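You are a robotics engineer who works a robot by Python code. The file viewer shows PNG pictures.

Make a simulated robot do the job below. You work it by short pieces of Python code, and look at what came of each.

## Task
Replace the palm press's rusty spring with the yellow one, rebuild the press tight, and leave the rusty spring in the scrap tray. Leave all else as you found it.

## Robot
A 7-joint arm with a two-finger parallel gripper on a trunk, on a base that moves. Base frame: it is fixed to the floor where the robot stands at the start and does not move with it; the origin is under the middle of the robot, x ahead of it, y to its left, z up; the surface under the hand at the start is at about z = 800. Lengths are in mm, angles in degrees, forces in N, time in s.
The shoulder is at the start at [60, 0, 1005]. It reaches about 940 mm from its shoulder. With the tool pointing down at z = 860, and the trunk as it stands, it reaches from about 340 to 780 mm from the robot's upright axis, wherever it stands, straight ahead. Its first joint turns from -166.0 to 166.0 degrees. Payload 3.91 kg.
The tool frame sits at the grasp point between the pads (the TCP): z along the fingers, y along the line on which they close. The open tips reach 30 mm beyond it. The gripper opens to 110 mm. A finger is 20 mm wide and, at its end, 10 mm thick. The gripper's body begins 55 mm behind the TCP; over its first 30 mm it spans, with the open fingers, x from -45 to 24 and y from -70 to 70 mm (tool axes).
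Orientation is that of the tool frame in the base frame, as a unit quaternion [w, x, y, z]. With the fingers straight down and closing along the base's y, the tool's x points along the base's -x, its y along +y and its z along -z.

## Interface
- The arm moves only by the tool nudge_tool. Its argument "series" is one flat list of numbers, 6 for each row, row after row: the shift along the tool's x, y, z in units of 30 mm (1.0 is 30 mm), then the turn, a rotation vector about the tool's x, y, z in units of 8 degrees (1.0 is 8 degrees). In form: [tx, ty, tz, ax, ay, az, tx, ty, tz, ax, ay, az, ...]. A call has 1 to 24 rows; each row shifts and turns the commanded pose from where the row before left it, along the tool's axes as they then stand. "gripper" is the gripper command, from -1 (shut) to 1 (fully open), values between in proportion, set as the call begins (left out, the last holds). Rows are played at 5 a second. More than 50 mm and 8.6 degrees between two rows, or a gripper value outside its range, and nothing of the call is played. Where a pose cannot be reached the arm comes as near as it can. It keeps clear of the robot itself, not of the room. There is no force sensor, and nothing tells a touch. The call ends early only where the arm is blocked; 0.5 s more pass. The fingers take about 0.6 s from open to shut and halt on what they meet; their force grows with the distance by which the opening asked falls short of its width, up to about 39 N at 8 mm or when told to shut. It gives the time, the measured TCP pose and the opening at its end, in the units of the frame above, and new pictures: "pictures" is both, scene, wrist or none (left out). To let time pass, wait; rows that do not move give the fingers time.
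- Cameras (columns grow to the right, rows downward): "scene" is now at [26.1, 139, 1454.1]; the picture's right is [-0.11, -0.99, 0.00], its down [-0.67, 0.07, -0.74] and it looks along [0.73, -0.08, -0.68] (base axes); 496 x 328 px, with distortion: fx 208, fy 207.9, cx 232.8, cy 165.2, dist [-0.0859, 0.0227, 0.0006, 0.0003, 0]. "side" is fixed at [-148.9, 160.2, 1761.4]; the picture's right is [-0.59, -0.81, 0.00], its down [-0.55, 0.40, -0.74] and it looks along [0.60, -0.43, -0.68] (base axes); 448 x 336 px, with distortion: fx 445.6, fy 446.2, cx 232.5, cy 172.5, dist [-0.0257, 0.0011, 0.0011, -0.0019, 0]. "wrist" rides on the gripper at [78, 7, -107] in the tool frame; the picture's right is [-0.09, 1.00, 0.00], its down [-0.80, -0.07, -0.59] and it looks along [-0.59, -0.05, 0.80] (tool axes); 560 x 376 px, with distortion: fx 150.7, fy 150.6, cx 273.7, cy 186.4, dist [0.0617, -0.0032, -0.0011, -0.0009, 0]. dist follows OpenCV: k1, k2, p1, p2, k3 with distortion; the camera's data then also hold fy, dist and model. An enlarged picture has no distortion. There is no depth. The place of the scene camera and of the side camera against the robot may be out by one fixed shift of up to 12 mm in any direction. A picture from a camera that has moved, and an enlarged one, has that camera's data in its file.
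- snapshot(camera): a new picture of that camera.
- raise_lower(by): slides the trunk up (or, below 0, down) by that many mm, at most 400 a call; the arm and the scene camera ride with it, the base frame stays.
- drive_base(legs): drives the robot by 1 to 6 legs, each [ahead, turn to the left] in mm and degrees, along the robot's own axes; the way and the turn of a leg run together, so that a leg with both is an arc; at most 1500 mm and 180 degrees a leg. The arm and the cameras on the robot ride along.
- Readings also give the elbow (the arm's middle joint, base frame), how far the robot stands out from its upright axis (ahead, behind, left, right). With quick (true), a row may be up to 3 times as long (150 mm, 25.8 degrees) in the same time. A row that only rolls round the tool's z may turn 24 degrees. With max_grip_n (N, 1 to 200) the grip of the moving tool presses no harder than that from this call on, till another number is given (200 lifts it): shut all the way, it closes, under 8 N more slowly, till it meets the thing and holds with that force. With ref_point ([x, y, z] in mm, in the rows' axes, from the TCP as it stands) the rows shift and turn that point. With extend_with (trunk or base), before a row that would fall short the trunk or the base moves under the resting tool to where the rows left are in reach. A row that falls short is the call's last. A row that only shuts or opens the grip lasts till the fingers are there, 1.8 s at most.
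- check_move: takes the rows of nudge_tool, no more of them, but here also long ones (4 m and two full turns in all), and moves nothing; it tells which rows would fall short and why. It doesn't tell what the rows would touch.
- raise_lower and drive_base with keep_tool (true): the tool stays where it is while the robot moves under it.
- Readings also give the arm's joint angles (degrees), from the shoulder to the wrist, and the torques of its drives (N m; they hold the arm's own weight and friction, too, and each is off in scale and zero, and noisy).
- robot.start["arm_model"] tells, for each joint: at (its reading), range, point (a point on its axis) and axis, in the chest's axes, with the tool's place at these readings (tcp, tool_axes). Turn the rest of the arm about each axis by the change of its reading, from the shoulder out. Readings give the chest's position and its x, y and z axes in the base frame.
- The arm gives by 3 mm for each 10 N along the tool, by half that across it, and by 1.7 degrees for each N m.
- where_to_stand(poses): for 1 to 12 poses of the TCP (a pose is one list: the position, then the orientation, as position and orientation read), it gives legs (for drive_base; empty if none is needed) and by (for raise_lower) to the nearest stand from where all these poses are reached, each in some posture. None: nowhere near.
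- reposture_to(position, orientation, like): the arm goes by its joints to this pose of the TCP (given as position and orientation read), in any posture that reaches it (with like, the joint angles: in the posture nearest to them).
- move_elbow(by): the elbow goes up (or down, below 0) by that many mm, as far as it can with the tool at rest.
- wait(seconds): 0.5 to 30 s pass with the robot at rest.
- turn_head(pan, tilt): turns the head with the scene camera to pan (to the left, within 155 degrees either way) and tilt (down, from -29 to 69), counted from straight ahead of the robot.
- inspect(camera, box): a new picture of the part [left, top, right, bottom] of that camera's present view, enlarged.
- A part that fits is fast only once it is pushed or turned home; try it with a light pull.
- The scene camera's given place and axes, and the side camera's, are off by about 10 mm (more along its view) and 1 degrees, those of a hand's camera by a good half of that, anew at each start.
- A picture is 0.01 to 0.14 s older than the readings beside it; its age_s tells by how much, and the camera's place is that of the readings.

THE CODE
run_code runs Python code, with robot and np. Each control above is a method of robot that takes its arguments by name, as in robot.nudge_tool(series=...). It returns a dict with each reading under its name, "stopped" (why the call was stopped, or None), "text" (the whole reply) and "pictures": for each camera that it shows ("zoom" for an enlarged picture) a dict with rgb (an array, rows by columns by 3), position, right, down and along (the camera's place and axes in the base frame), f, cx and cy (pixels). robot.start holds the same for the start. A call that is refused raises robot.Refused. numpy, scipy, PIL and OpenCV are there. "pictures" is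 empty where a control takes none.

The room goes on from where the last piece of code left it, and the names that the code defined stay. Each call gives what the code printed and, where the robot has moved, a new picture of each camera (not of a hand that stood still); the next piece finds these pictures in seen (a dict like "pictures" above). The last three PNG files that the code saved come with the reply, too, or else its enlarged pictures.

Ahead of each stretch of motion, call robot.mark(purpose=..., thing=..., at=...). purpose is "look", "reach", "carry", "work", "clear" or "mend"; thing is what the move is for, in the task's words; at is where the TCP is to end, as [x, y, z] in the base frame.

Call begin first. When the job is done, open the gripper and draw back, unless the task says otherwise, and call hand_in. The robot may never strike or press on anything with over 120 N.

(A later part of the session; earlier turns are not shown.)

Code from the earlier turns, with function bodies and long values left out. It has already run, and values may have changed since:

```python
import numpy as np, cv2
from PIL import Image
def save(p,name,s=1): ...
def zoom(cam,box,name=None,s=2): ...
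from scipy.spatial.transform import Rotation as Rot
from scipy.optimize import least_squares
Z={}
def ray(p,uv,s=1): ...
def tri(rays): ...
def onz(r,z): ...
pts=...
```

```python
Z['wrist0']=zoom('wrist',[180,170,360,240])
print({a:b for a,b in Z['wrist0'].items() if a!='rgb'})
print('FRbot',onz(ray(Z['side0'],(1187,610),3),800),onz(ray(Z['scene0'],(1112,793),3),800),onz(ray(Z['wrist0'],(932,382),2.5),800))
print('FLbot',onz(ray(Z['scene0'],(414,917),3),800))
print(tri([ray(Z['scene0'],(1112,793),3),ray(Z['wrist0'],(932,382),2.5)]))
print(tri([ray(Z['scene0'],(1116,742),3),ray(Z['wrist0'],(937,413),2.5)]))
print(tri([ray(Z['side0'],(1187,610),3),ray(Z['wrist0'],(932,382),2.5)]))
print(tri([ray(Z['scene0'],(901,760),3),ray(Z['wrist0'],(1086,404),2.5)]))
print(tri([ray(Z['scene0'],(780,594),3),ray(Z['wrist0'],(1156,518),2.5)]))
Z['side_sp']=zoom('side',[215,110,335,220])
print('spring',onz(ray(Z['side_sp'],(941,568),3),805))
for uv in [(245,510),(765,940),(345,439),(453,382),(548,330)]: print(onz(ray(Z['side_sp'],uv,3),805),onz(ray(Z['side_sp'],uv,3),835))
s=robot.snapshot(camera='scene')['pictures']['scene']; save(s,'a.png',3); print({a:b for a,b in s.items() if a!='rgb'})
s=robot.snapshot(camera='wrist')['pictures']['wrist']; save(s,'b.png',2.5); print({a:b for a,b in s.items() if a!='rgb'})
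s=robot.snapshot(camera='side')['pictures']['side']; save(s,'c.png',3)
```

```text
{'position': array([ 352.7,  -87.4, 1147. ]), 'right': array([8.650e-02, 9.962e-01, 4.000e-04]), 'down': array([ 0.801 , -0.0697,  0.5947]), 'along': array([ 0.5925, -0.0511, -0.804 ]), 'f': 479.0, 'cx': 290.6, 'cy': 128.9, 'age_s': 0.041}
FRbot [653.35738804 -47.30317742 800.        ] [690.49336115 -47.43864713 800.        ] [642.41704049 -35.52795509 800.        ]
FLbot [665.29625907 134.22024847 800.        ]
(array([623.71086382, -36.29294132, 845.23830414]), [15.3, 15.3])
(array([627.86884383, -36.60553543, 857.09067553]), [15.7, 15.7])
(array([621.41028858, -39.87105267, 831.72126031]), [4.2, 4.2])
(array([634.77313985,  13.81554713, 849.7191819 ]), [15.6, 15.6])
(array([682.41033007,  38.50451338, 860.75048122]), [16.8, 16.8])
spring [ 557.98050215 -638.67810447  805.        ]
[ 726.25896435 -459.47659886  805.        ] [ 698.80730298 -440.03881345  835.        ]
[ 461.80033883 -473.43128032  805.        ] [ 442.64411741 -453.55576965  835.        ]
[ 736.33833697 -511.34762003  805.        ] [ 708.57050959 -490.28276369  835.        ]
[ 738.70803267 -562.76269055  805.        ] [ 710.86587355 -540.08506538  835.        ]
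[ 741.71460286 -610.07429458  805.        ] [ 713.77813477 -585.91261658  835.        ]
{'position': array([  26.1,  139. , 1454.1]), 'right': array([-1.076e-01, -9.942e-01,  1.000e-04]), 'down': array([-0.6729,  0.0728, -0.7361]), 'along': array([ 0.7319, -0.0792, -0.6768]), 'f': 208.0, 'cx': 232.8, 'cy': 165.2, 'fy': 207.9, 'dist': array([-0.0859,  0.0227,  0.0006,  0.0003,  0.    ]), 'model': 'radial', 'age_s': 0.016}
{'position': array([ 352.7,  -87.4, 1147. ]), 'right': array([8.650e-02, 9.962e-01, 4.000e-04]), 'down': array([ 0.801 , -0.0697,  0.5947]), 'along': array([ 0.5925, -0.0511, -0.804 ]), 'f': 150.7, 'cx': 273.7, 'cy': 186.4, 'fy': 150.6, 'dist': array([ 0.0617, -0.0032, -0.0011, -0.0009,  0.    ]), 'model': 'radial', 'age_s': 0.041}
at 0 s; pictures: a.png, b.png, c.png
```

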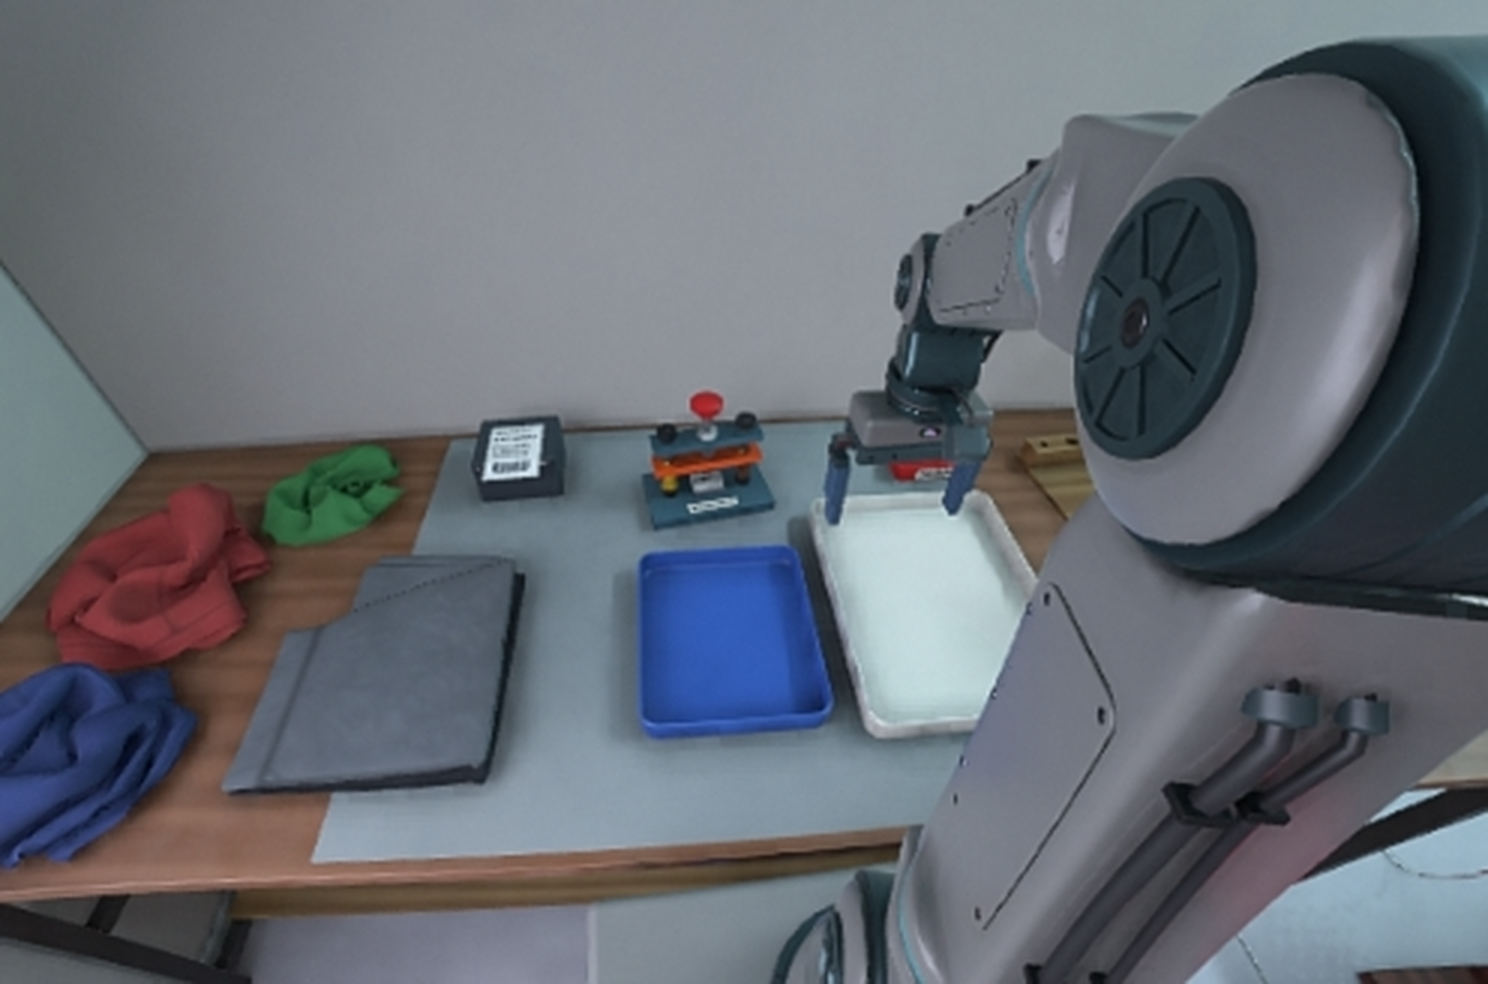

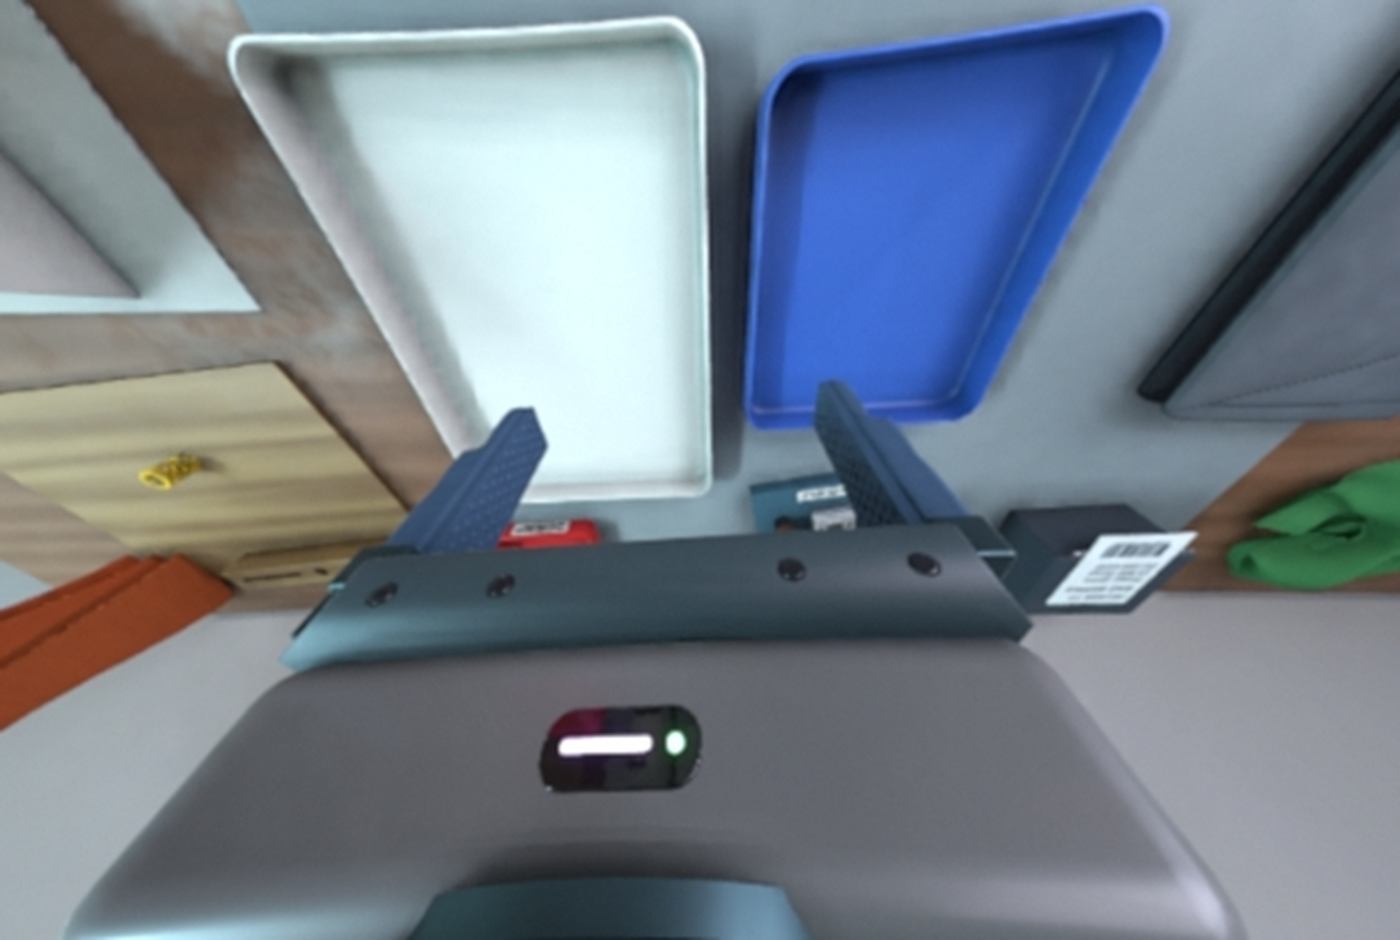

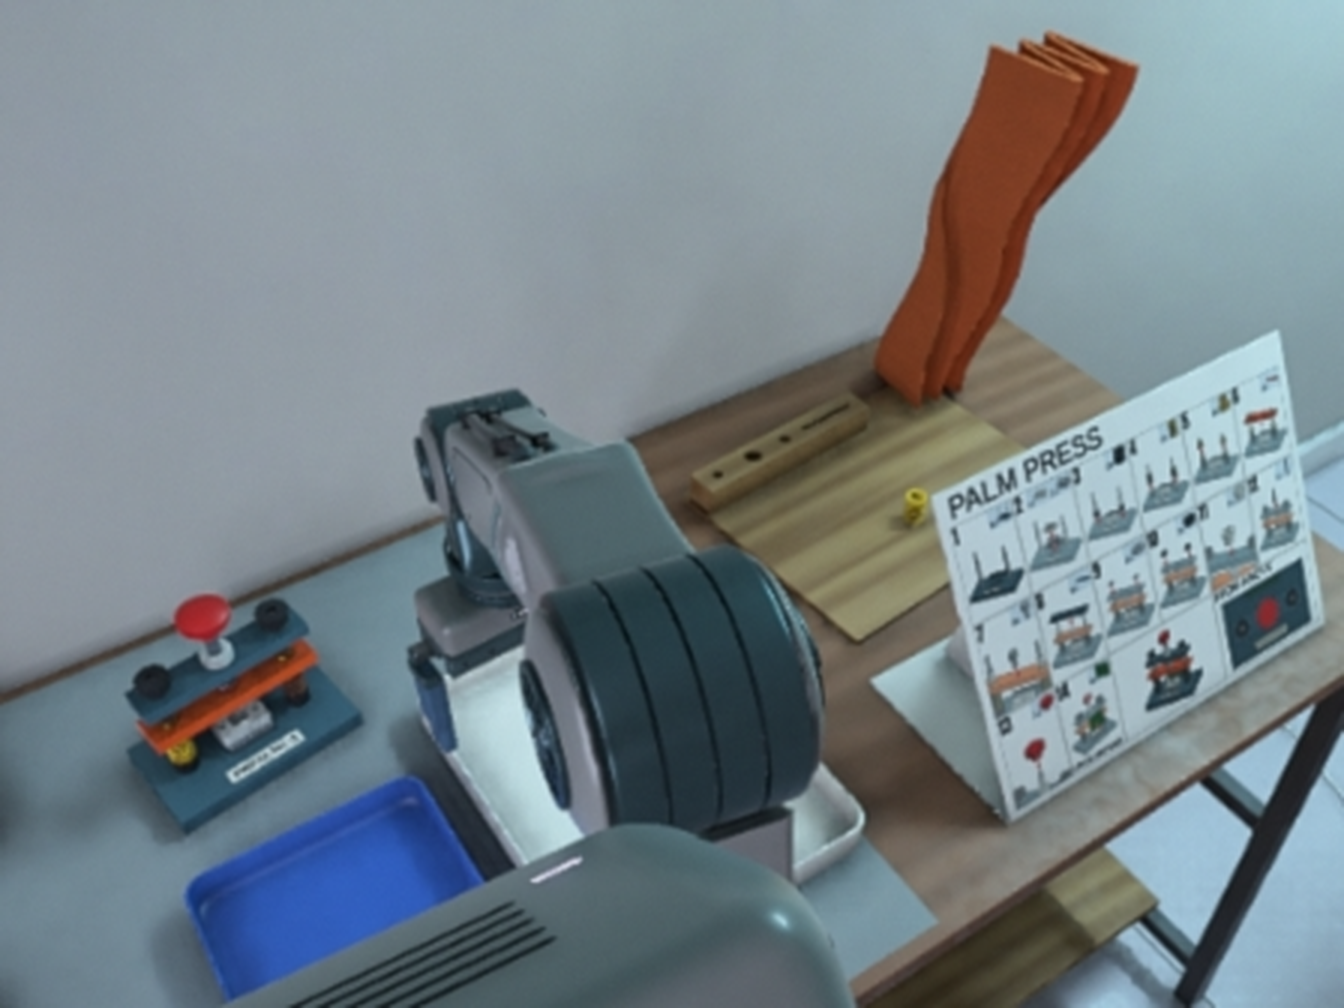

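```python
def q2R(q): return Rot.from_quat([q[1],q[2],q[3],q[0]]).as_matrix()
def R2q(R):
    q=Rot.from_matrix(R).as_quat(); return [q[3],q[0],q[1],q[2]]
state={'p':np.array(robot.start['position']),'R':q2R(robot.start['orientation']),'w':robot.start['width']}
def proj(p,X):
    X=np.atleast_2d(X)-np.array(p['position'])
    z=X@np.array(p['along'])
    return np.c_[p['cx']+p['f']*(X@np.array(p['right']))/z,p['cy']+p['f']*(X@np.array(p['down']))/z]
def grid(p,name,s=3,marks=None,step=20):
    im=cv2.resize(p['rgb'],None,fx=s,fy=s,interpolation=cv2.INTER_CUBIC).copy()
    if marks is not None:
        for uv in marks:
            c=((np.array(uv)+.5)*s-.5)
            cv2.drawMarker(im,(int(round(c[0])),int(round(c[1]))),(255,0,255),cv2.MARKER_CROSS,9,1)
    Image.fromarray(im).save(name)
def zs(key,cam,box):
    p=zoom(cam,box); p['cam']=cam; p['tp']=state['p'].copy(); p['tR']=state['R'].copy(); p['w']=state['w']; Z[key]=p; return p
for k,c in [('side0','side'),('scene0','scene'),('wrist0','wrist'),('side_sp','side')]:
    Z[k].update(cam=c,tp=state['p'].copy(),tR=state['R'].copy(),w=state['w'])
def fing(w):
    return np.array([[x,s*(w/2+t),30] for s in (1,-1) for x in (10,-10) for t in (0,10)])
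F=fing(110.2)@state['R'].T+state['p']
p=zs('scene_f','scene',[268,130,338,180]); grid(p,'a.png',3,proj(p,F))
p=zs('side_f','side',[120,190,190,260]); grid(p,'b.png',3,proj(p,F))
p=zs('wrist_f','wrist',[190,130,360,245]); grid(p,'c.png',2.5,proj(p,F))
```

```text
at 0 s; pictures: a.png, b.png, c.png
```

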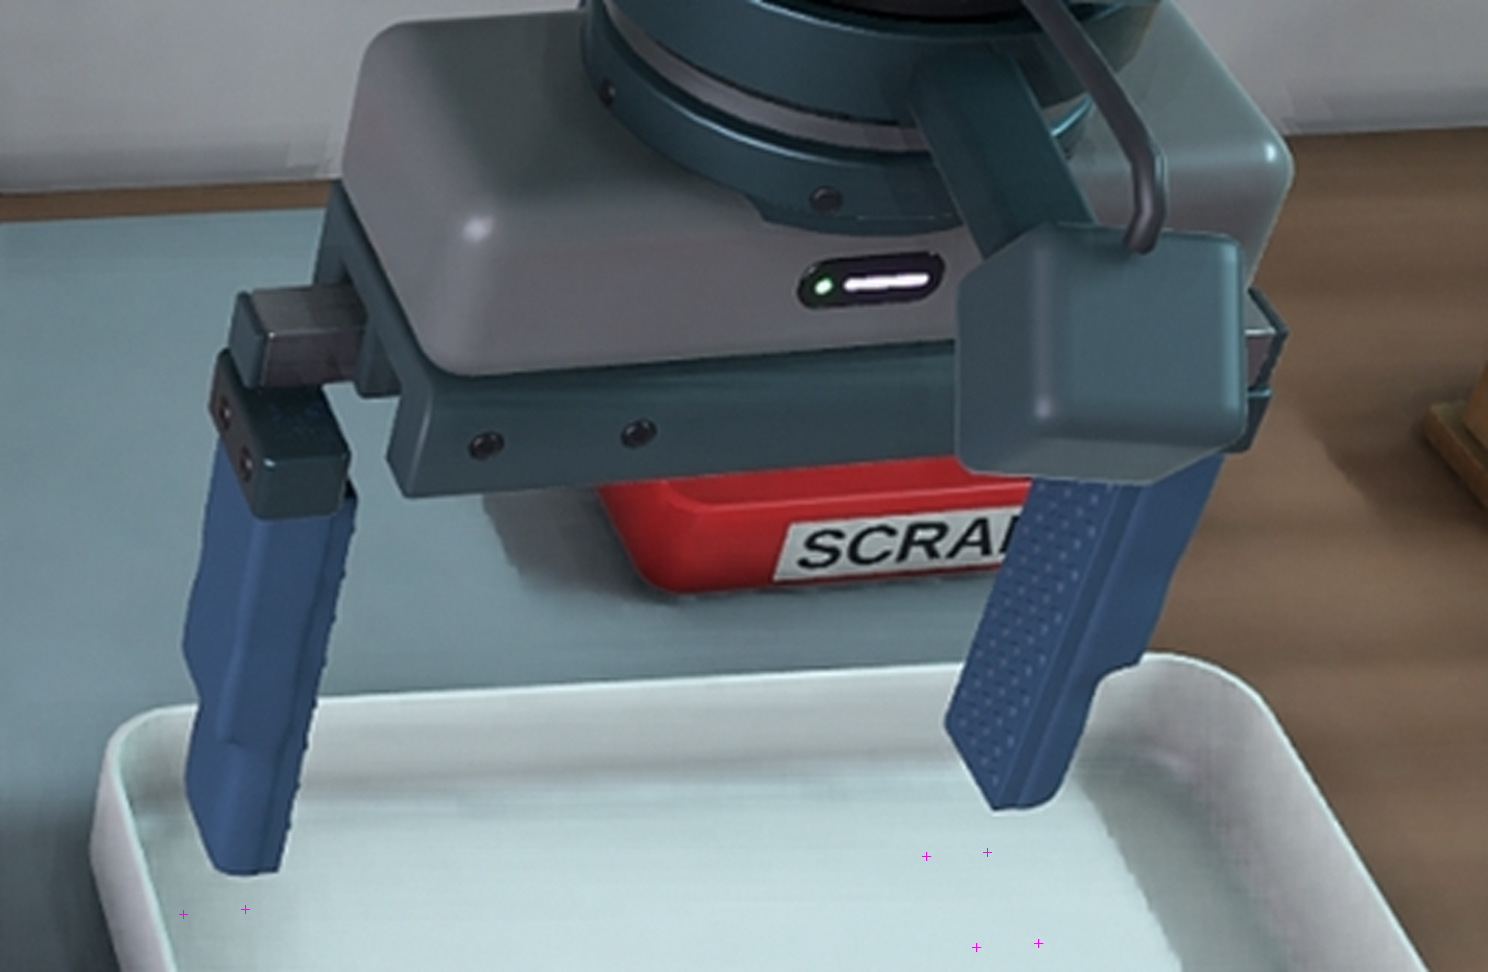

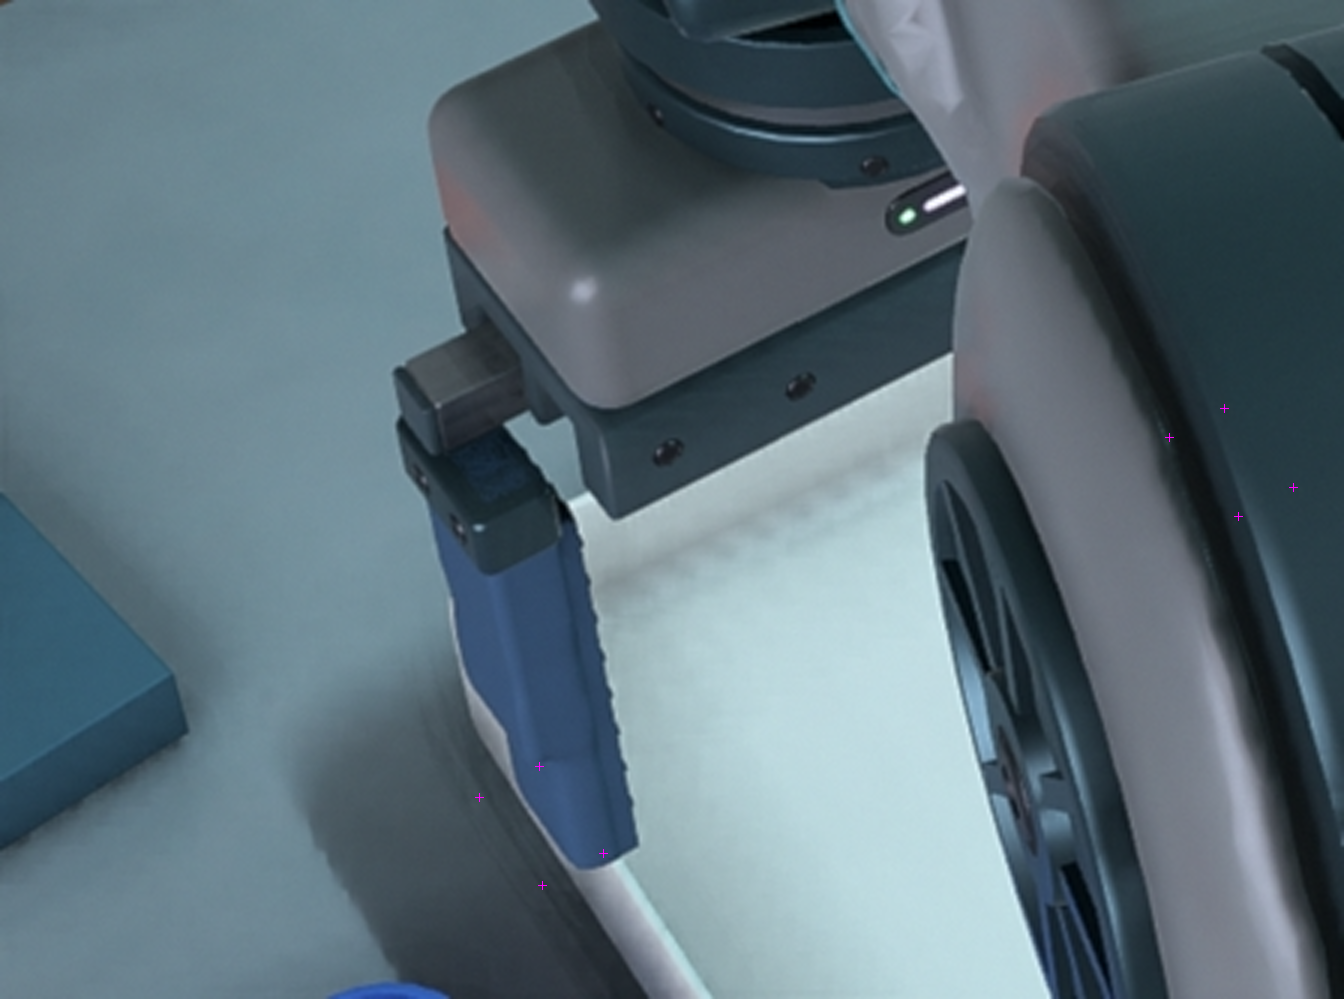

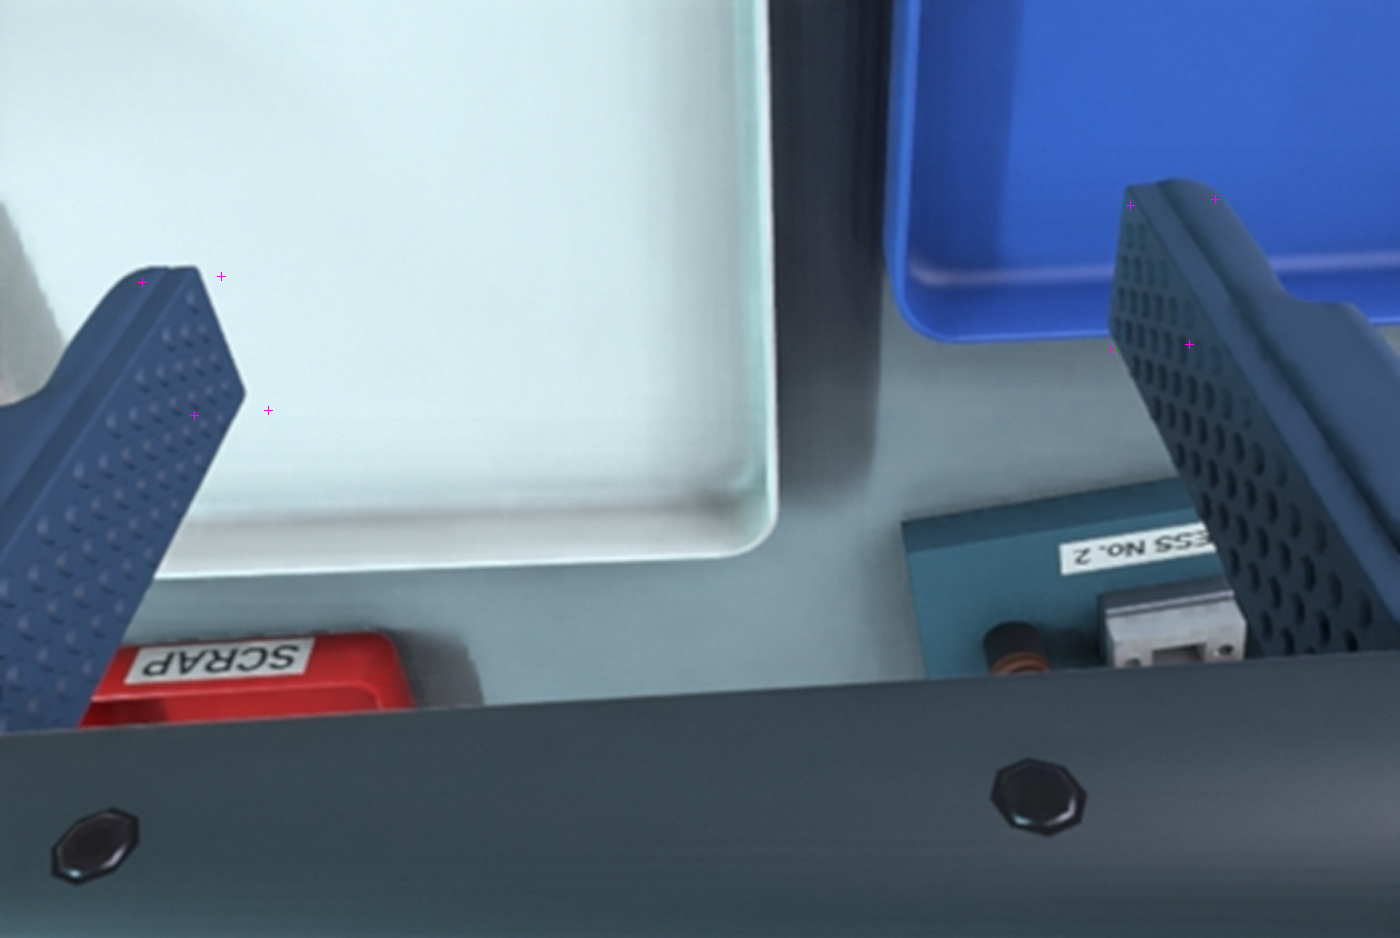

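```python
# ---- bundle adjustment
P0=dict(px=690,py=45,z0=800,yaw=8,bl=85,bf=55,bb=55,bt=16,tl=75,tw=18,tzb=100,tzt=112,ol=75,ow=18,ozb=70,ozt=82,pd=55,nzt=132,
        lu=35,lv0=-45,lv1=-30,du=15,dz=40,fx=10,fz=30,fy=0)
PRI=dict(z0=(800,3),fx=(10,.5),fz=(30,.5),fy=(0,.3))
def pressX(P,u,v,h):
    a=np.radians(P['yaw']); ev=np.array([np.cos(a),np.sin(a),0]); eu=np.array([-np.sin(a),np.cos(a),0])
    return np.array([P['px'],P['py'],P['z0']])+u*eu+v*ev+np.array([0,0,h])
def model(P,n):
    t=n.split('_')
    if t[0] in('base','top','or'):
        su=1 if t[1][1]=='L' else -1; fr=t[1][0]=='F'
        if t[0]=='base': return pressX(P,su*P['bl'],-P['bf'] if fr else P['bb'],P['bt'] if t[2]=='top' else 0)
        c=t[0][0]
        return pressX(P,su*P[c+'l'],(-1 if fr else 1)*P[c+'w'],P[c+('zt' if t[2]=='top' else 'zb')])
    if n in('nutL','nutR'): return pressX(P,P['pd']*(1 if n[3]=='L' else -1),0,P['nzt'])
    if t[0]=='lab': return pressX(P,P['lu']*(1 if t[1][1]=='L' else -1),P['lv0'] if t[1][0]=='F' else P['lv1'],P['bt']+.2)
    if n in('dieL','dieR'): return pressX(P,P['du']*(1 if n[3]=='L' else -1),0,P['dz'])
    raise KeyError(n)
OBS=[]
def ob(view,s,**kw):
    for n,uv in kw.items(): OBS.append((view,n,((uv[0]+.5)/s-.5,(uv[1]+.5)/s-.5)))
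for k,(a,b) in pts.items(): ob('side0',3,**{k:a}); ob('scene0',3,**{k:b})
ob('scene0',3,base_FL_top=(410,866),base_FL_bot=(414,917))
ob('wrist_f',2.5,base_FR_bot=(902,521),base_FR_top=(907,552),lab_FR=(1060,544),lab_BR=(1063,575),dieR=(1133,662),dieL=(1226,650),
   f_mp=(196,265),f_mm=(245,392),f_pp=(1128,186),f_pm=(1109,332),T_s1=(1038,796),w_scrapBL=(314,637),w_scrapTL=(304,673))
ob('scene_f',3,f_mp=(993,809),f_mm=(945,724),f_pp=(278,871),T_s1=(638,433),T_s2=(486,445),w_scrapBL=(773,581),w_scrapTL=(789,523),T_led=(823,286))
ob('side_f',3,f_pp=(638,846),T_s1=(800,385),T_s2=(667,452),T_led=(907,216),base_FR_top=(173,674),base_FR_bot=(188,730))
FREE={'T_s1':[24,28,-62],'T_s2':[24,52,-62],'T_led':[30,10,-95],'w_scrapBL':[700,-230,803],'w_scrapTL':[700,-230,820]}
CAM={'scene':np.zeros(6),'side':np.zeros(6),'wrist':np.zeros(6)}
WN=None
def wrist_nominal(p):
    R=p['tR']; return R.T@(np.array(p['position'])-p['tp']), R.T@np.c_[p['right'],p['down'],p['along']]
def corr(p,CAMd=None):
    c=(CAMd or CAM)[p['cam']]
    A=np.c_[p['right'],p['down'],p['along']]
    U,_,Vt=np.linalg.svd(A); A=U@Vt
    A2=A@Rot.from_rotvec(np.radians(c[3:])).as_matrix()
    return dict(p,position=np.array(p['position'])+A@c[:3],right=A2[:,0],down=A2[:,1],along=A2[:,2])
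def pointof(P,FR,p,n):
    if n.startswith('f_'):
        sy=1 if n[2]=='p' else -1; sx=1 if n[3]=='p' else -1
        return p['tp']+p['tR']@np.array([sx*P['fx'],sy*(p['w']/2+P['fy']),P['fz']])
    if n.startswith('T_'): return p['tp']+p['tR']@np.array(FR[n])
    if n.startswith('w_'): return np.array(FR[n])
    return model(P,n)
def solve(verbose=True):
    global P
    pk=list(P0); fk=list(FREE); ck=list(CAM)
    def unpack(x):
        Pd=dict(zip(pk,x)); i=len(pk)
        FR={k:x[i+3*j:i+3*j+3] for j,k in enumerate(fk)}; i+=3*len(fk)
        C={k:x[i+6*j:i+6*j+6] for j,k in enumerate(ck)}
        return Pd,FR,C
    x0=np.r_[[P0[k] for k in pk],np.concatenate([FREE[k] for k in fk]),np.concatenate([CAM[k] for k in ck])].astype(float)
    views=set(o[0] for o in OBS)
    def res(x):
        Pd,FR,C=unpack(x); V={v:corr(Z[v],C) for v in views}
        r=[ (proj(V[v],pointof(Pd,FR,V[v],n))[0]-uv)/0.7 for v,n,uv in OBS]
        r+= [[(Pd[k]-m)/s] for k,(m,s) in PRI.items()]
        for k in ck: r.append(C[k]/(np.array([4,4,5,.6,.6,.6]) if k=='wrist' else np.array([12,12,15,1,1,1])))
        r.append((x-x0)/300)
        return np.concatenate(r)
    s=least_squares(res,x0,loss='soft_l1',f_scale=2)
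    P,FR,C=unpack(s.x); CAM.update(C); FREE.update(FR); P0.update(P)
    sd=np.sqrt(np.diag(np.linalg.inv(s.jac.T@s.jac)))
    if verbose:
        print({k:(round(P[k],1),round(sd[i],1)) for i,k in enumerate(pk)}); print({k:v.round(1) for k,v in FR.items()}); print({k:v.round(2) for k,v in C.items()})
        r=res(s.x)[:2*len(OBS)].reshape(-1,2)*.7
        print('rms',np.sqrt((r**2).mean())); print([(o[0],o[1],e.round(1)) for o,e in zip(OBS,r) if np.hypot(*e)>1.5])
np.set_printoptions(suppress=True,legacy='1.25',linewidth=160)
solve()
```

```text
{'px': (688.8, 2.6), 'py': (54.2, 1.4), 'z0': (802.2, 2.4), 'yaw': (7.4, 0.2), 'bl': (87.0, 0.5), 'bf': (50.8, 0.8), 'bb': (51.4, 1.3), 'bt': (17.2, 0.5), 'tl': (74.8, 0.5), 'tw': (17.5, 0.3), 'tzb': (104.1, 1.1), 'tzt': (115.2, 1.1), 'ol': (75.0, 0.5), 'ow': (17.4, 0.3), 'ozb': (67.7, 1.0), 'ozt': (78.9, 1.0), 'pd': (54.3, 0.4), 'nzt': (133.9, 1.2), 'lu': (34.7, 0.3), 'lv0': (-43.7, 0.8), 'lv1': (-29.8, 0.8), 'du': (15.8, 0.2), 'dz': (36.8, 1.0), 'fx': (9.6, 0.1), 'fz': (30.0, 0.5), 'fy': (0.2, 0.3)}
{'T_s1': array([ 22.2,  24.6, -62.8]), 'T_s2': array([ 22.6,  45.3, -63.1]), 'T_led': array([ 23.5,   6.1, -86.5]), 'w_scrapBL': array([ 686.6, -265.5,  804.9]), 'w_scrapTL': array([ 685.3, -264. ,  824.7])}
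{'scene': array([ 6.44,  6.94, 13.32, -1.28, -0.31,  0.24]), 'side': array([-3.21, -6.93,  4.21, -0.44, -0.25, -0.45]), 'wrist': array([ 3.84, -1.34,  3.12, -1.11, -0.77,  0.11])}
rms 0.3658900172087956
[('side0', 'top_FL_top', array([-1.5, -0.4]))]
at 0 s; pictures: none, as the robot has not moved
```

```python
p=zs('scene_tr','scene',[200,155,345,255]); grid(p,'a.png',3)
p=zs('side_sh','side',[280,100,448,285]); grid(p,'b.png',3)
p=zs('wrist_sp','wrist',[20,110,180,240]); grid(p,'c.png',2.5)
def cr(view,uv,s): return ray(corr(Z[view]),uv,s)
def atplane(r,o,n):
    a,d=r; return a+d*((np.array(o)-a)@n)/(d@n)
def inpress(X):
    a=np.radians(P['yaw']); ev=np.array([np.cos(a),np.sin(a),0]); eu=np.array([-np.sin(a),np.cos(a),0])
    d=X-np.array([P['px'],P['py'],P['z0']]); return np.array([d@eu,d@ev,d[2]])
a=np.radians(P['yaw']); ev=np.array([np.cos(a),np.sin(a),0]); O=pressX(P,0,0,0)
for n,uv in dict(knobtop=(718,148),knobL=(620,160),knobR=(817,156),knobL2=(621,186),neckL=(676,248),neckR=(760,245),rodL=(693,290),rodR=(744,290),bushL=(662,322),bushR=(774,320),bushL2=(664,355),nutL_l=(420,325),nutL_r=(546,325),nutL_lb=(423,366),washL=(450,393),washR=(523,391),punchL=(680,450),punchR=(759,448),postL=(467,495),postR=(516,495),brL=(455,510),brR=(528,508),spL=(455,640),spR=(543,640),spacerL=(458,660),spacerLb=(459,700)).items():
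    print(n,inpress(atplane(cr('scene0',uv,3),O,ev)).round(1))
print('wall',onz(cr('scene0',(10,313),3),802),onz(cr('scene0',(1480,248),3),802))
```

```text
knobtop [  0.2  -0.  171.8]
knobL [ 22.2  -0.  172.4]
knobR [-22.4  -0.  165.7]
knobL2 [ 22.1  -0.  165.4]
neckL [  9.8  -0.  146.4]
neckR [ -9.6   0.  143.7]
rodL [  5.9  -0.  134. ]
rodR [ -6.    0.  131.8]
bushL [ 13.2  -0.  126.2]
bushR [-13.2  -0.  121.9]
bushL2 [ 12.8  -0.  116.7]
nutL_l [ 68.5  -0.  135.8]
nutL_r [ 40.   -0.  130.4]
nutL_lb [ 68.5  -0.  124.2]
washL [ 62.7  -0.  115.3]
washR [ 45.9   0.  112.6]
punchL [ 9.2 -0.  87.7]
punchR [-10.   -0.   84.5]
postL [60.2 -0.  84.4]
postR [48.7 -0.  82. ]
brL [63.3 -0.  80.4]
brR [45.9 -0.  77.5]
spL [65.3 -0.  39.6]
spR [43.7 -0.  34.7]
spacerL [64.8 -0.  32.9]
spacerLb [65.2 -0.  19.5]
wall [874.98828803 235.10483346 802.        ] [ 856.81847595 -187.63852099  802.        ]
at 0 s; pictures: a.png, b.png, c.png
```

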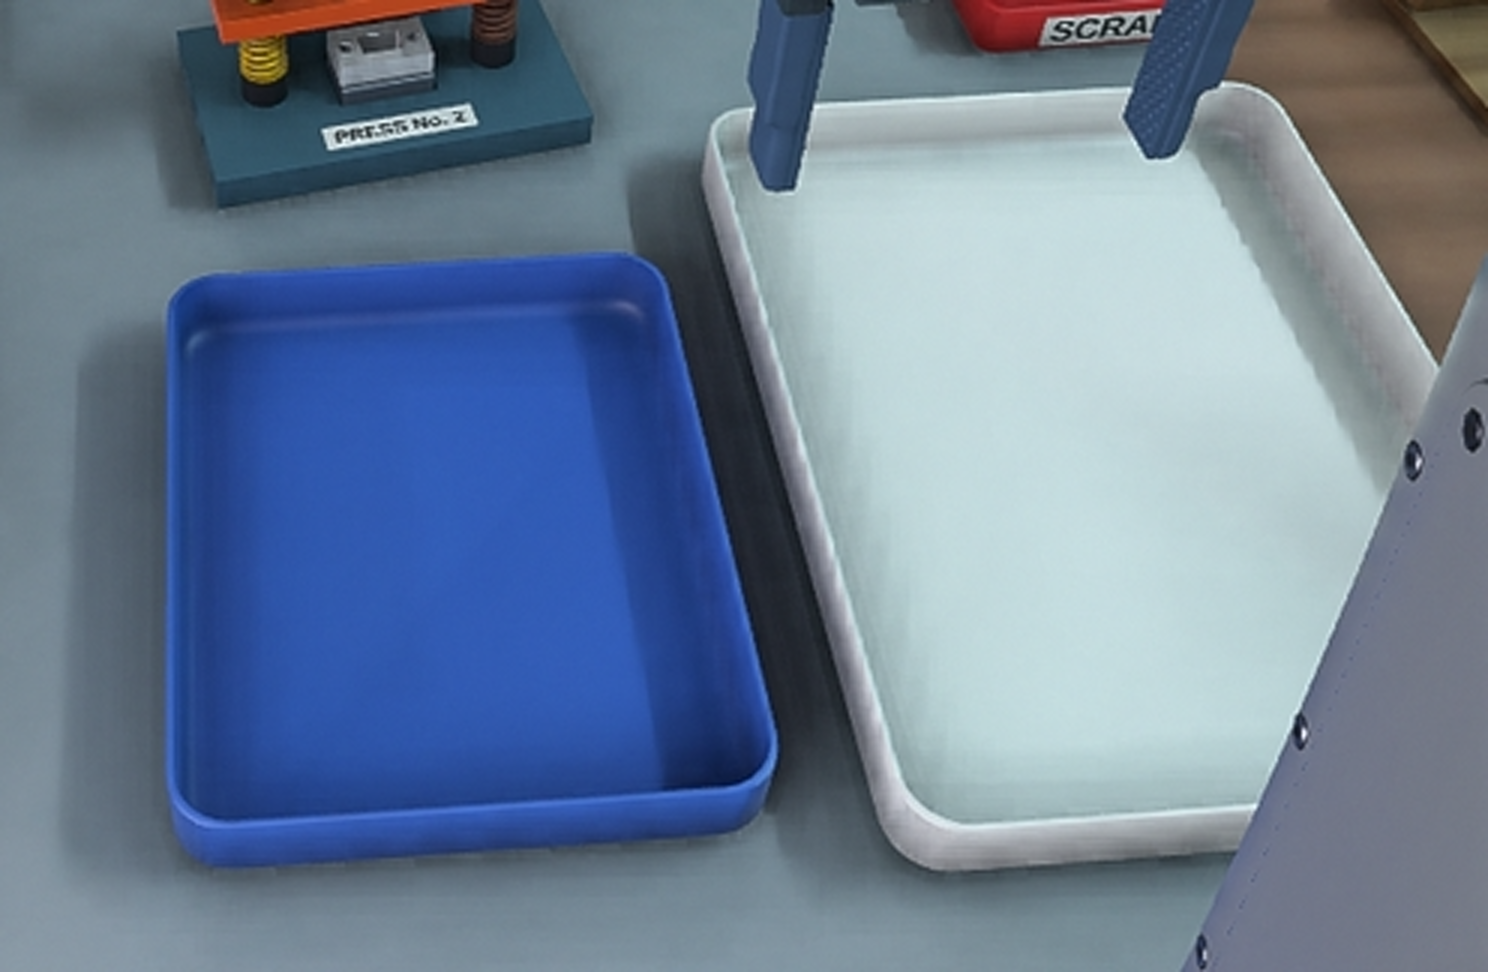

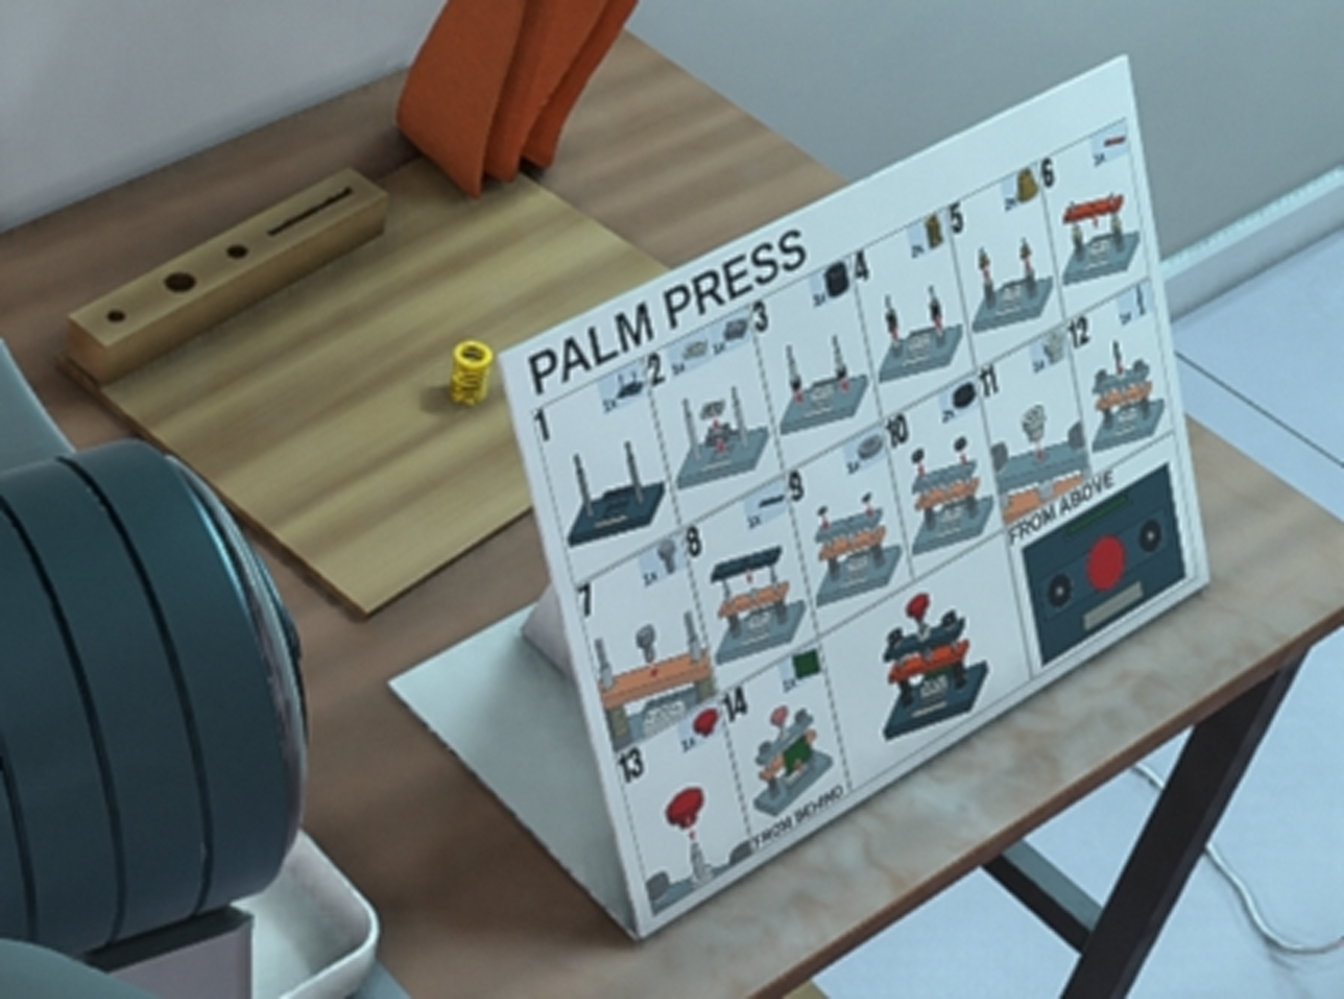

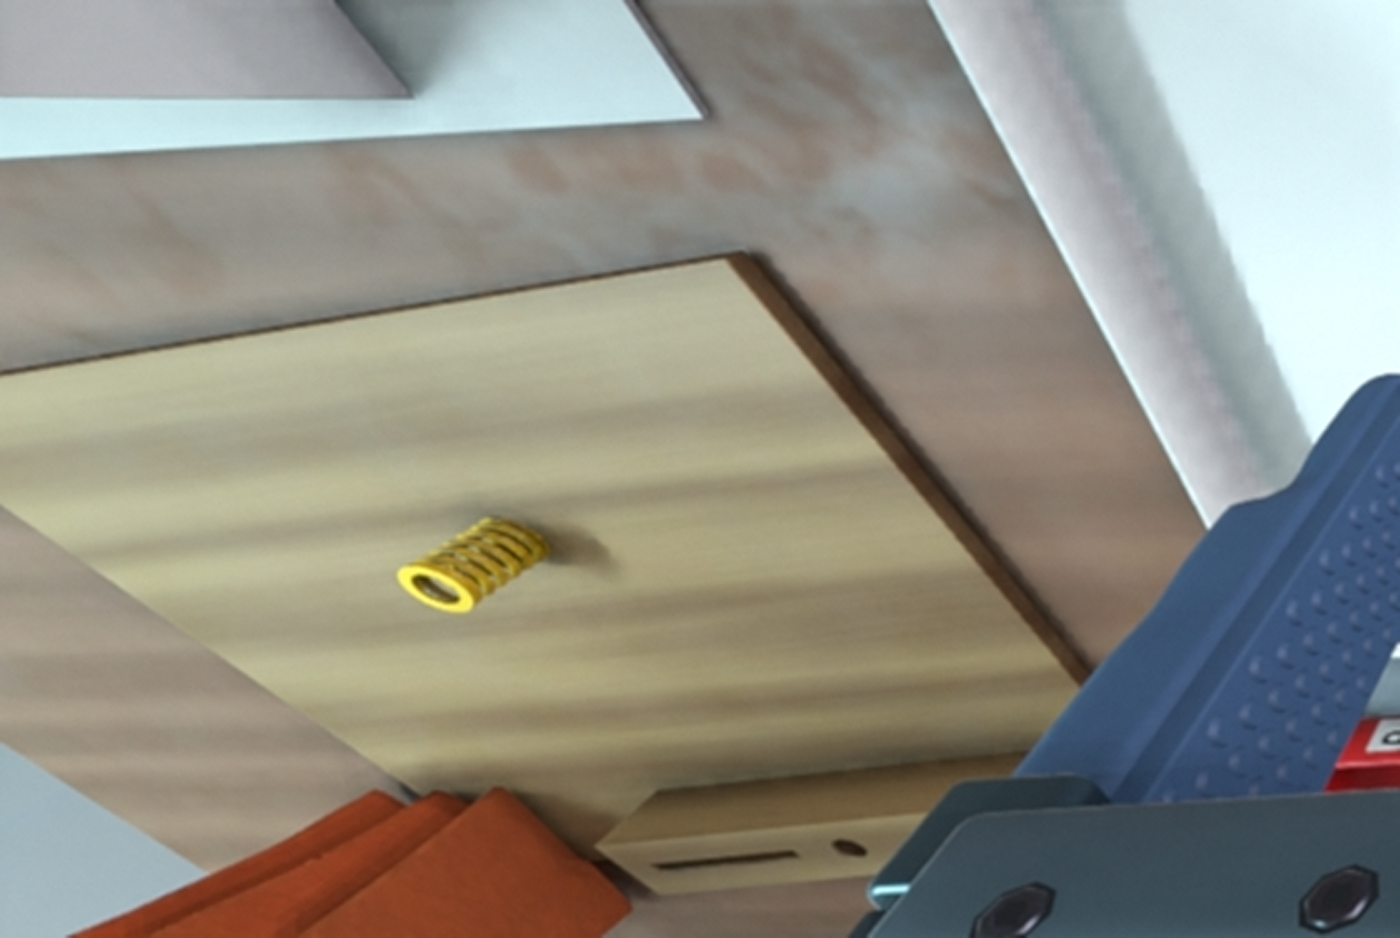

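```python
ob('wrist_sp',2.5,w_sptop=(435,587),w_board=(726,259),w_sheetb=(703,118),w_hole3=(849,848),w_rackFR=(596,846))
ob('side_sp',3,w_sptop=(948,502),w_board=(765,940),w_hole3=(548,330),w_rackFR=(803,233))
ob('side_sh',3,w_sheetb=(388,683),w_board=(365,610))
FREE.update(w_sptop=[560,-640,840],w_board=[460,-470,807],w_sheetb=[400,-450,804],w_hole3=[710,-590,835],w_rackFR=[700,-690,835])
solve()
print('sheet bottom',onz(cr('side_sh',(638,940),3),802),onz(cr('side_sh',(1209,582),3),802))
A_=onz(cr('side_sh',(638,940),3),802);B_=onz(cr('side_sh',(1209,582),3),802)
n=(B_-A_)/np.linalg.norm(B_-A_)
print('sheet top',atplane(cr('side_sh',(498,351),3),A_,n),atplane(cr('side_sh',(1125,55),3),B_,n))
print('table front',onz(cr('side_sh',(760,995),3),800),onz(cr('side_sh',(1340,615),3),800))
for z in (825,830,835):
  print(z,'blue',[onz(cr('scene_tr',uv,3),z).round(0)[:2] for uv in [(210,276),(625,254),(668,290),(776,740),(735,783),(205,824),(168,790),(168,305)]])
  print(z,'white',[onz(cr('scene_tr',uv,3),z).round(0)[:2] for uv in [(745,109),(1225,82),(1285,115),(1435,365),(1250,807),(950,826),(905,785),(711,135)]])
print('blue bot',onz(cr('scene_tr',(400,855),3),802),'white bot',onz(cr('scene_tr',(1100,862),3),802))
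print('spring bottom',onz(cr('wrist_sp',(515,540),2.5),808),onz(cr('side_sp',(941,568),3),808))
```

```text
{'px': (688.6, 2.5), 'py': (53.9, 1.3), 'z0': (802.6, 2.3), 'yaw': (7.4, 0.2), 'bl': (87.0, 0.5), 'bf': (50.8, 0.8), 'bb': (51.3, 1.2), 'bt': (17.1, 0.5), 'tl': (74.8, 0.5), 'tw': (17.5, 0.3), 'tzb': (104.0, 1.1), 'tzt': (115.1, 1.1), 'ol': (74.9, 0.5), 'ow': (17.4, 0.3), 'ozb': (67.6, 1.0), 'ozt': (78.9, 1.0), 'pd': (54.3, 0.4), 'nzt': (133.9, 1.2), 'lu': (34.7, 0.3), 'lv0': (-43.7, 0.8), 'lv1': (-29.8, 0.8), 'du': (15.8, 0.2), 'dz': (36.8, 0.9), 'fx': (9.6, 0.1), 'fz': (30.0, 0.5), 'fy': (0.3, 0.3)}
{'T_s1': array([ 22.3,  24.7, -62.8]), 'T_s2': array([ 22.6,  45.3, -63. ]), 'T_led': array([ 23.5,   6.1, -86.5]), 'w_scrapBL': array([ 685.4, -265. ,  806.1]), 'w_scrapTL': array([ 683.2, -262.9,  826.8]), 'w_sptop': array([ 559.5, -625.6,  837.8]), 'w_board': array([ 462. , -462.7,  809.7]), 'w_sheetb': array([ 422. , -444.9,  803.1]), 'w_hole3': array([ 709.6, -569.8,  840. ]), 'w_rackFR': array([ 700., -682.,  839.])}
{'scene': array([ 6.08,  7.05, 13.49, -1.26, -0.27,  0.26]), 'side': array([-3.91, -6.97,  3.91, -0.45, -0.2 , -0.39]), 'wrist': array([ 3.9 , -1.39,  3.1 , -1.13, -0.79,  0.1 ])}
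rms 0.3489833081612637
[]
sheet bottom [ 233.12364752 -437.24364908  802.        ] [ 215.79961168 -856.51687075  802.        ]
sheet top [ 383.14672766 -443.44248336 1064.79175403] [ 367.15858841 -862.77090321 1060.42492319]
table front [ 179.26988321 -463.0181671   800.        ] [ 160.73557412 -895.43447078  800.        ]
825 blue [array([569., 139.]), array([561., -35.]), array([540., -48.]), array([340., -40.]), array([326., -23.]), array([331., 154.]), array([344., 165.]), array([555., 157.])]
825 white [array([ 641., -107.]), array([ 633., -329.]), array([ 609., -346.]), array([ 467., -342.]), array([ 299., -189.]), array([304., -89.]), array([319., -79.]), array([626., -87.])]
830 blue [array([564., 139.]), array([557., -33.]), array([535., -47.]), array([337., -39.]), array([324., -21.]), array([329., 153.]), array([342., 165.]), array([551., 157.])]
830 white [array([ 636., -105.]), array([ 628., -325.]), array([ 605., -342.]), array([ 464., -338.]), array([ 297., -186.]), array([302., -87.]), array([317., -77.]), array([621., -86.])]
835 blue [array([560., 139.]), array([552., -32.]), array([531., -45.]), array([335., -37.]), array([321., -20.]), array([326., 153.]), array([339., 165.]), array([546., 157.])]
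835 white [array([ 631., -103.]), array([ 623., -321.]), array([ 600., -338.]), array([ 460., -334.]), array([ 295., -184.]), array([299., -85.]), array([314., -75.]), array([617., -84.])]
blue bot [324.50458172  89.78080755 802.        ] white bot [ 296.28233535 -142.7410843   802.        ]
spring bottom [ 560.41381755 -626.68204997  808.        ] [ 558.50632525 -625.85739201  808.        ]
at 0 s; pictures: none, as the robot has not moved
```

```python
import time
RD=np.diag([-1.,1.,-1.])
def Rz(a): return Rot.from_euler('z',a,degrees=True).as_matrix()
def Rdown(yaw,tilt=0):
    # tilt>0: fingers point forward (along yaw heading)
    return Rz(yaw)@Rot.from_euler('y',-tilt,degrees=True).as_matrix()@RD
def yawof(R): return np.degrees(np.arctan2(-R[0,1],R[1,1]))
LOG=[]
def upd(r,show=True):
    state.update(p=np.array(r['position']),R=q2R(r['orientation']),w=r['width'],r=r)
    LOG.append({k:v for k,v in r.items() if k not in('pictures','text')})
    if show:
        R=state['R']; print('t',r['clock'],'p',state['p'],'yaw %.2f'%yawof(R),'zax',np.degrees(R[:2,2]).round(2),'w',r['width'],'stop',r['stopped'],'\n   q',r['joint angles'],'tau',r['joint torques'],'chest',r['chest position'])
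    return r
def g_of(w): return float(np.clip(2*w/110-1,-1,1))
def rows_from(poses,p0,R0):
    out=[];p,R=p0,R0
    for p1,R1 in poses:
        out.append(np.r_[R.T@(p1-p)/30,np.degrees(Rot.from_matrix(R.T@R1).as_rotvec())/8]); p,R=p1,R1
    return np.array(out)
def plan(wps,v=42,w=8.2,blend=20,p0=None,R0=None,ramp=2.0,vend=None):
    """wps: list of (pos,R[,vmax]); polyline with rounded corners, eased at both ends; gives poses per row"""
    p0=state['p'] if p0 is None else p0; R0=state['R'] if R0 is None else R0
    Ps=[np.array(p0,float)];Rs=[R0];T=[0]
    for wp in wps:
        p1=np.array(wp[0],float);R1=wp[1] if wp[1] is not None else Rs[-1]; vv=wp[2] if len(wp)>2 else v
        d=max(np.linalg.norm(p1-Ps[-1])/vv,np.degrees(Rot.from_matrix(Rs[-1].T@R1).magnitude())/w,1e-3)
        Ps.append(p1);Rs.append(R1);T.append(T[-1]+d)
    T=np.array(T);Ps=np.array(Ps)
    def at(t):
        t=np.clip(t,0,T[-1]); i=min(np.searchsorted(T,t,side='right')-1,len(T)-2); f=(t-T[i])/(T[i+1]-T[i])
        return Ps[i]+f*(Ps[i+1]-Ps[i]), Rs[i]@Rot.from_rotvec(f*Rot.from_matrix(Rs[i].T@Rs[i+1]).as_rotvec()).as_matrix()
    n=int(np.ceil(T[-1]+ramp-1e-6)); n=max(n,1); dt=(T[-1]+ramp)/n
    out=[]
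    for k in range(1,n+1):
        ts=k*dt-np.linspace(0,ramp,15)
        S=[at(t) for t in ts]
        out.append((np.mean([s[0] for s in S],0),Rot.from_matrix(np.array([s[1] for s in S])).mean().as_matrix()))
    return out
def play(rows,width=None,show=True,**kw):
    rows=np.array(rows,float).reshape(-1,6)
    nch=int(np.ceil(len(rows)/24))
    for i,ch in enumerate(np.array_split(rows,nch)):
        k=dict(kw)
        if width is not None and i==0: k['gripper']=g_of(width)
        r=robot.nudge_tool(series=[round(float(x),5) for x in ch.ravel()],**k)
        upd(r,show and i==nch-1)
        if r['stopped']: print('STOPPED',r['text']); break
    return r
def go(wps,width=None,v=42,w=8.2,ramp=1.5,**kw):
    poses=plan(wps,v,w,ramp=ramp); rows=rows_from(poses,state['p'],state['R'])
    r=play(rows,width,**kw); print('   rows',len(rows),'err',(state['p']-poses[-1][0]).round(2),np.degrees(Rot.from_matrix(state['R']@poses[-1][1].T).as_rotvec()).round(2)); return r
def zat(key,cam,X,half,name=None,s=2.5,marks=None):
    """zoom around a world point; half = half width of the box in native px"""
    f=robot.snapshot(camera=cam)['pictures'][cam]; f['cam']=cam; c=corr(f)
    d=np.array(X)-c['position']; x=d@c['right']/(d@c['along']); y=d@c['down']/(d@c['along']); r2=x*x+y*y
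    k=f['dist']; m=1+k[0]*r2+k[1]*r2*r2
    u=f['cx']+f['f']*x*m; v_=f['cy']+f['f']*y*m; H,W=f['rgb'].shape[:2]; hh=half*H/W
    u=np.clip(u,half,W-half); v_=np.clip(v_,hh,H-hh)
    p=zs(key,cam,[round(u-half),round(v_-hh),round(u+half),round(v_+hh)])
    if name: grid(p,name,s,None if marks is None else proj(corr(p),marks))
    return p
NAMES=[f'{a}_{b}_{c}' for a in('base','top','or') for b in('FL','FR','BL','BR') for c in('top','bot')]+['nutL','nutR','lab_FL','lab_FR','lab_BL','lab_BR','dieL','dieR']
def allpts(): return np.array([model(P,n) for n in NAMES])
robot.mark(purpose='reach',thing='right nut of the palm press',at=[696,0,954])
go([([635,-18,1030],Rdown(-35))],width=44)
zat('w1','wrist',pressX(P,0,0,80),95,'a.png',2.5,allpts())
print(wrist_nominal(Z['w1']),wrist_nominal(Z['wrist_f']))
```

```text
t 2.0 p [ 633.3  -21.1 1028.7] yaw -34.66 zax [0.1  0.33] w 44.1 stop None 
   q [2.1, 31.2, 0.1, 77.4, 0.1, 71.3, 32.6] tau [-0.62, -17.97, 1.4, -7.97, -0.15, 0.17, 0.15] chest [0.9, -0.3, 1005.1]
   rows 7 err [-1.7 -3.1 -1.3] [ 0.33 -0.1   0.34]
(array([  77.96827159,    8.48523277, -108.3140778 ]), array([[-0.08920796, -0.80025826, -0.59313706],
       [ 0.9959812 , -0.07012598, -0.05541442],
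       [ 0.00274287, -0.59564186,  0.80323755]])) (array([  77.31684538,    8.34538315, -106.2       ]), array([[-0.08450743, -0.8011378 , -0.59260101],
       [ 0.99637101, -0.06809786, -0.0499149 ],
       [-0.0004    , -0.5947    ,  0.804     ]]))
at 2 s; pictures: scene, wrist, side, a.png
```

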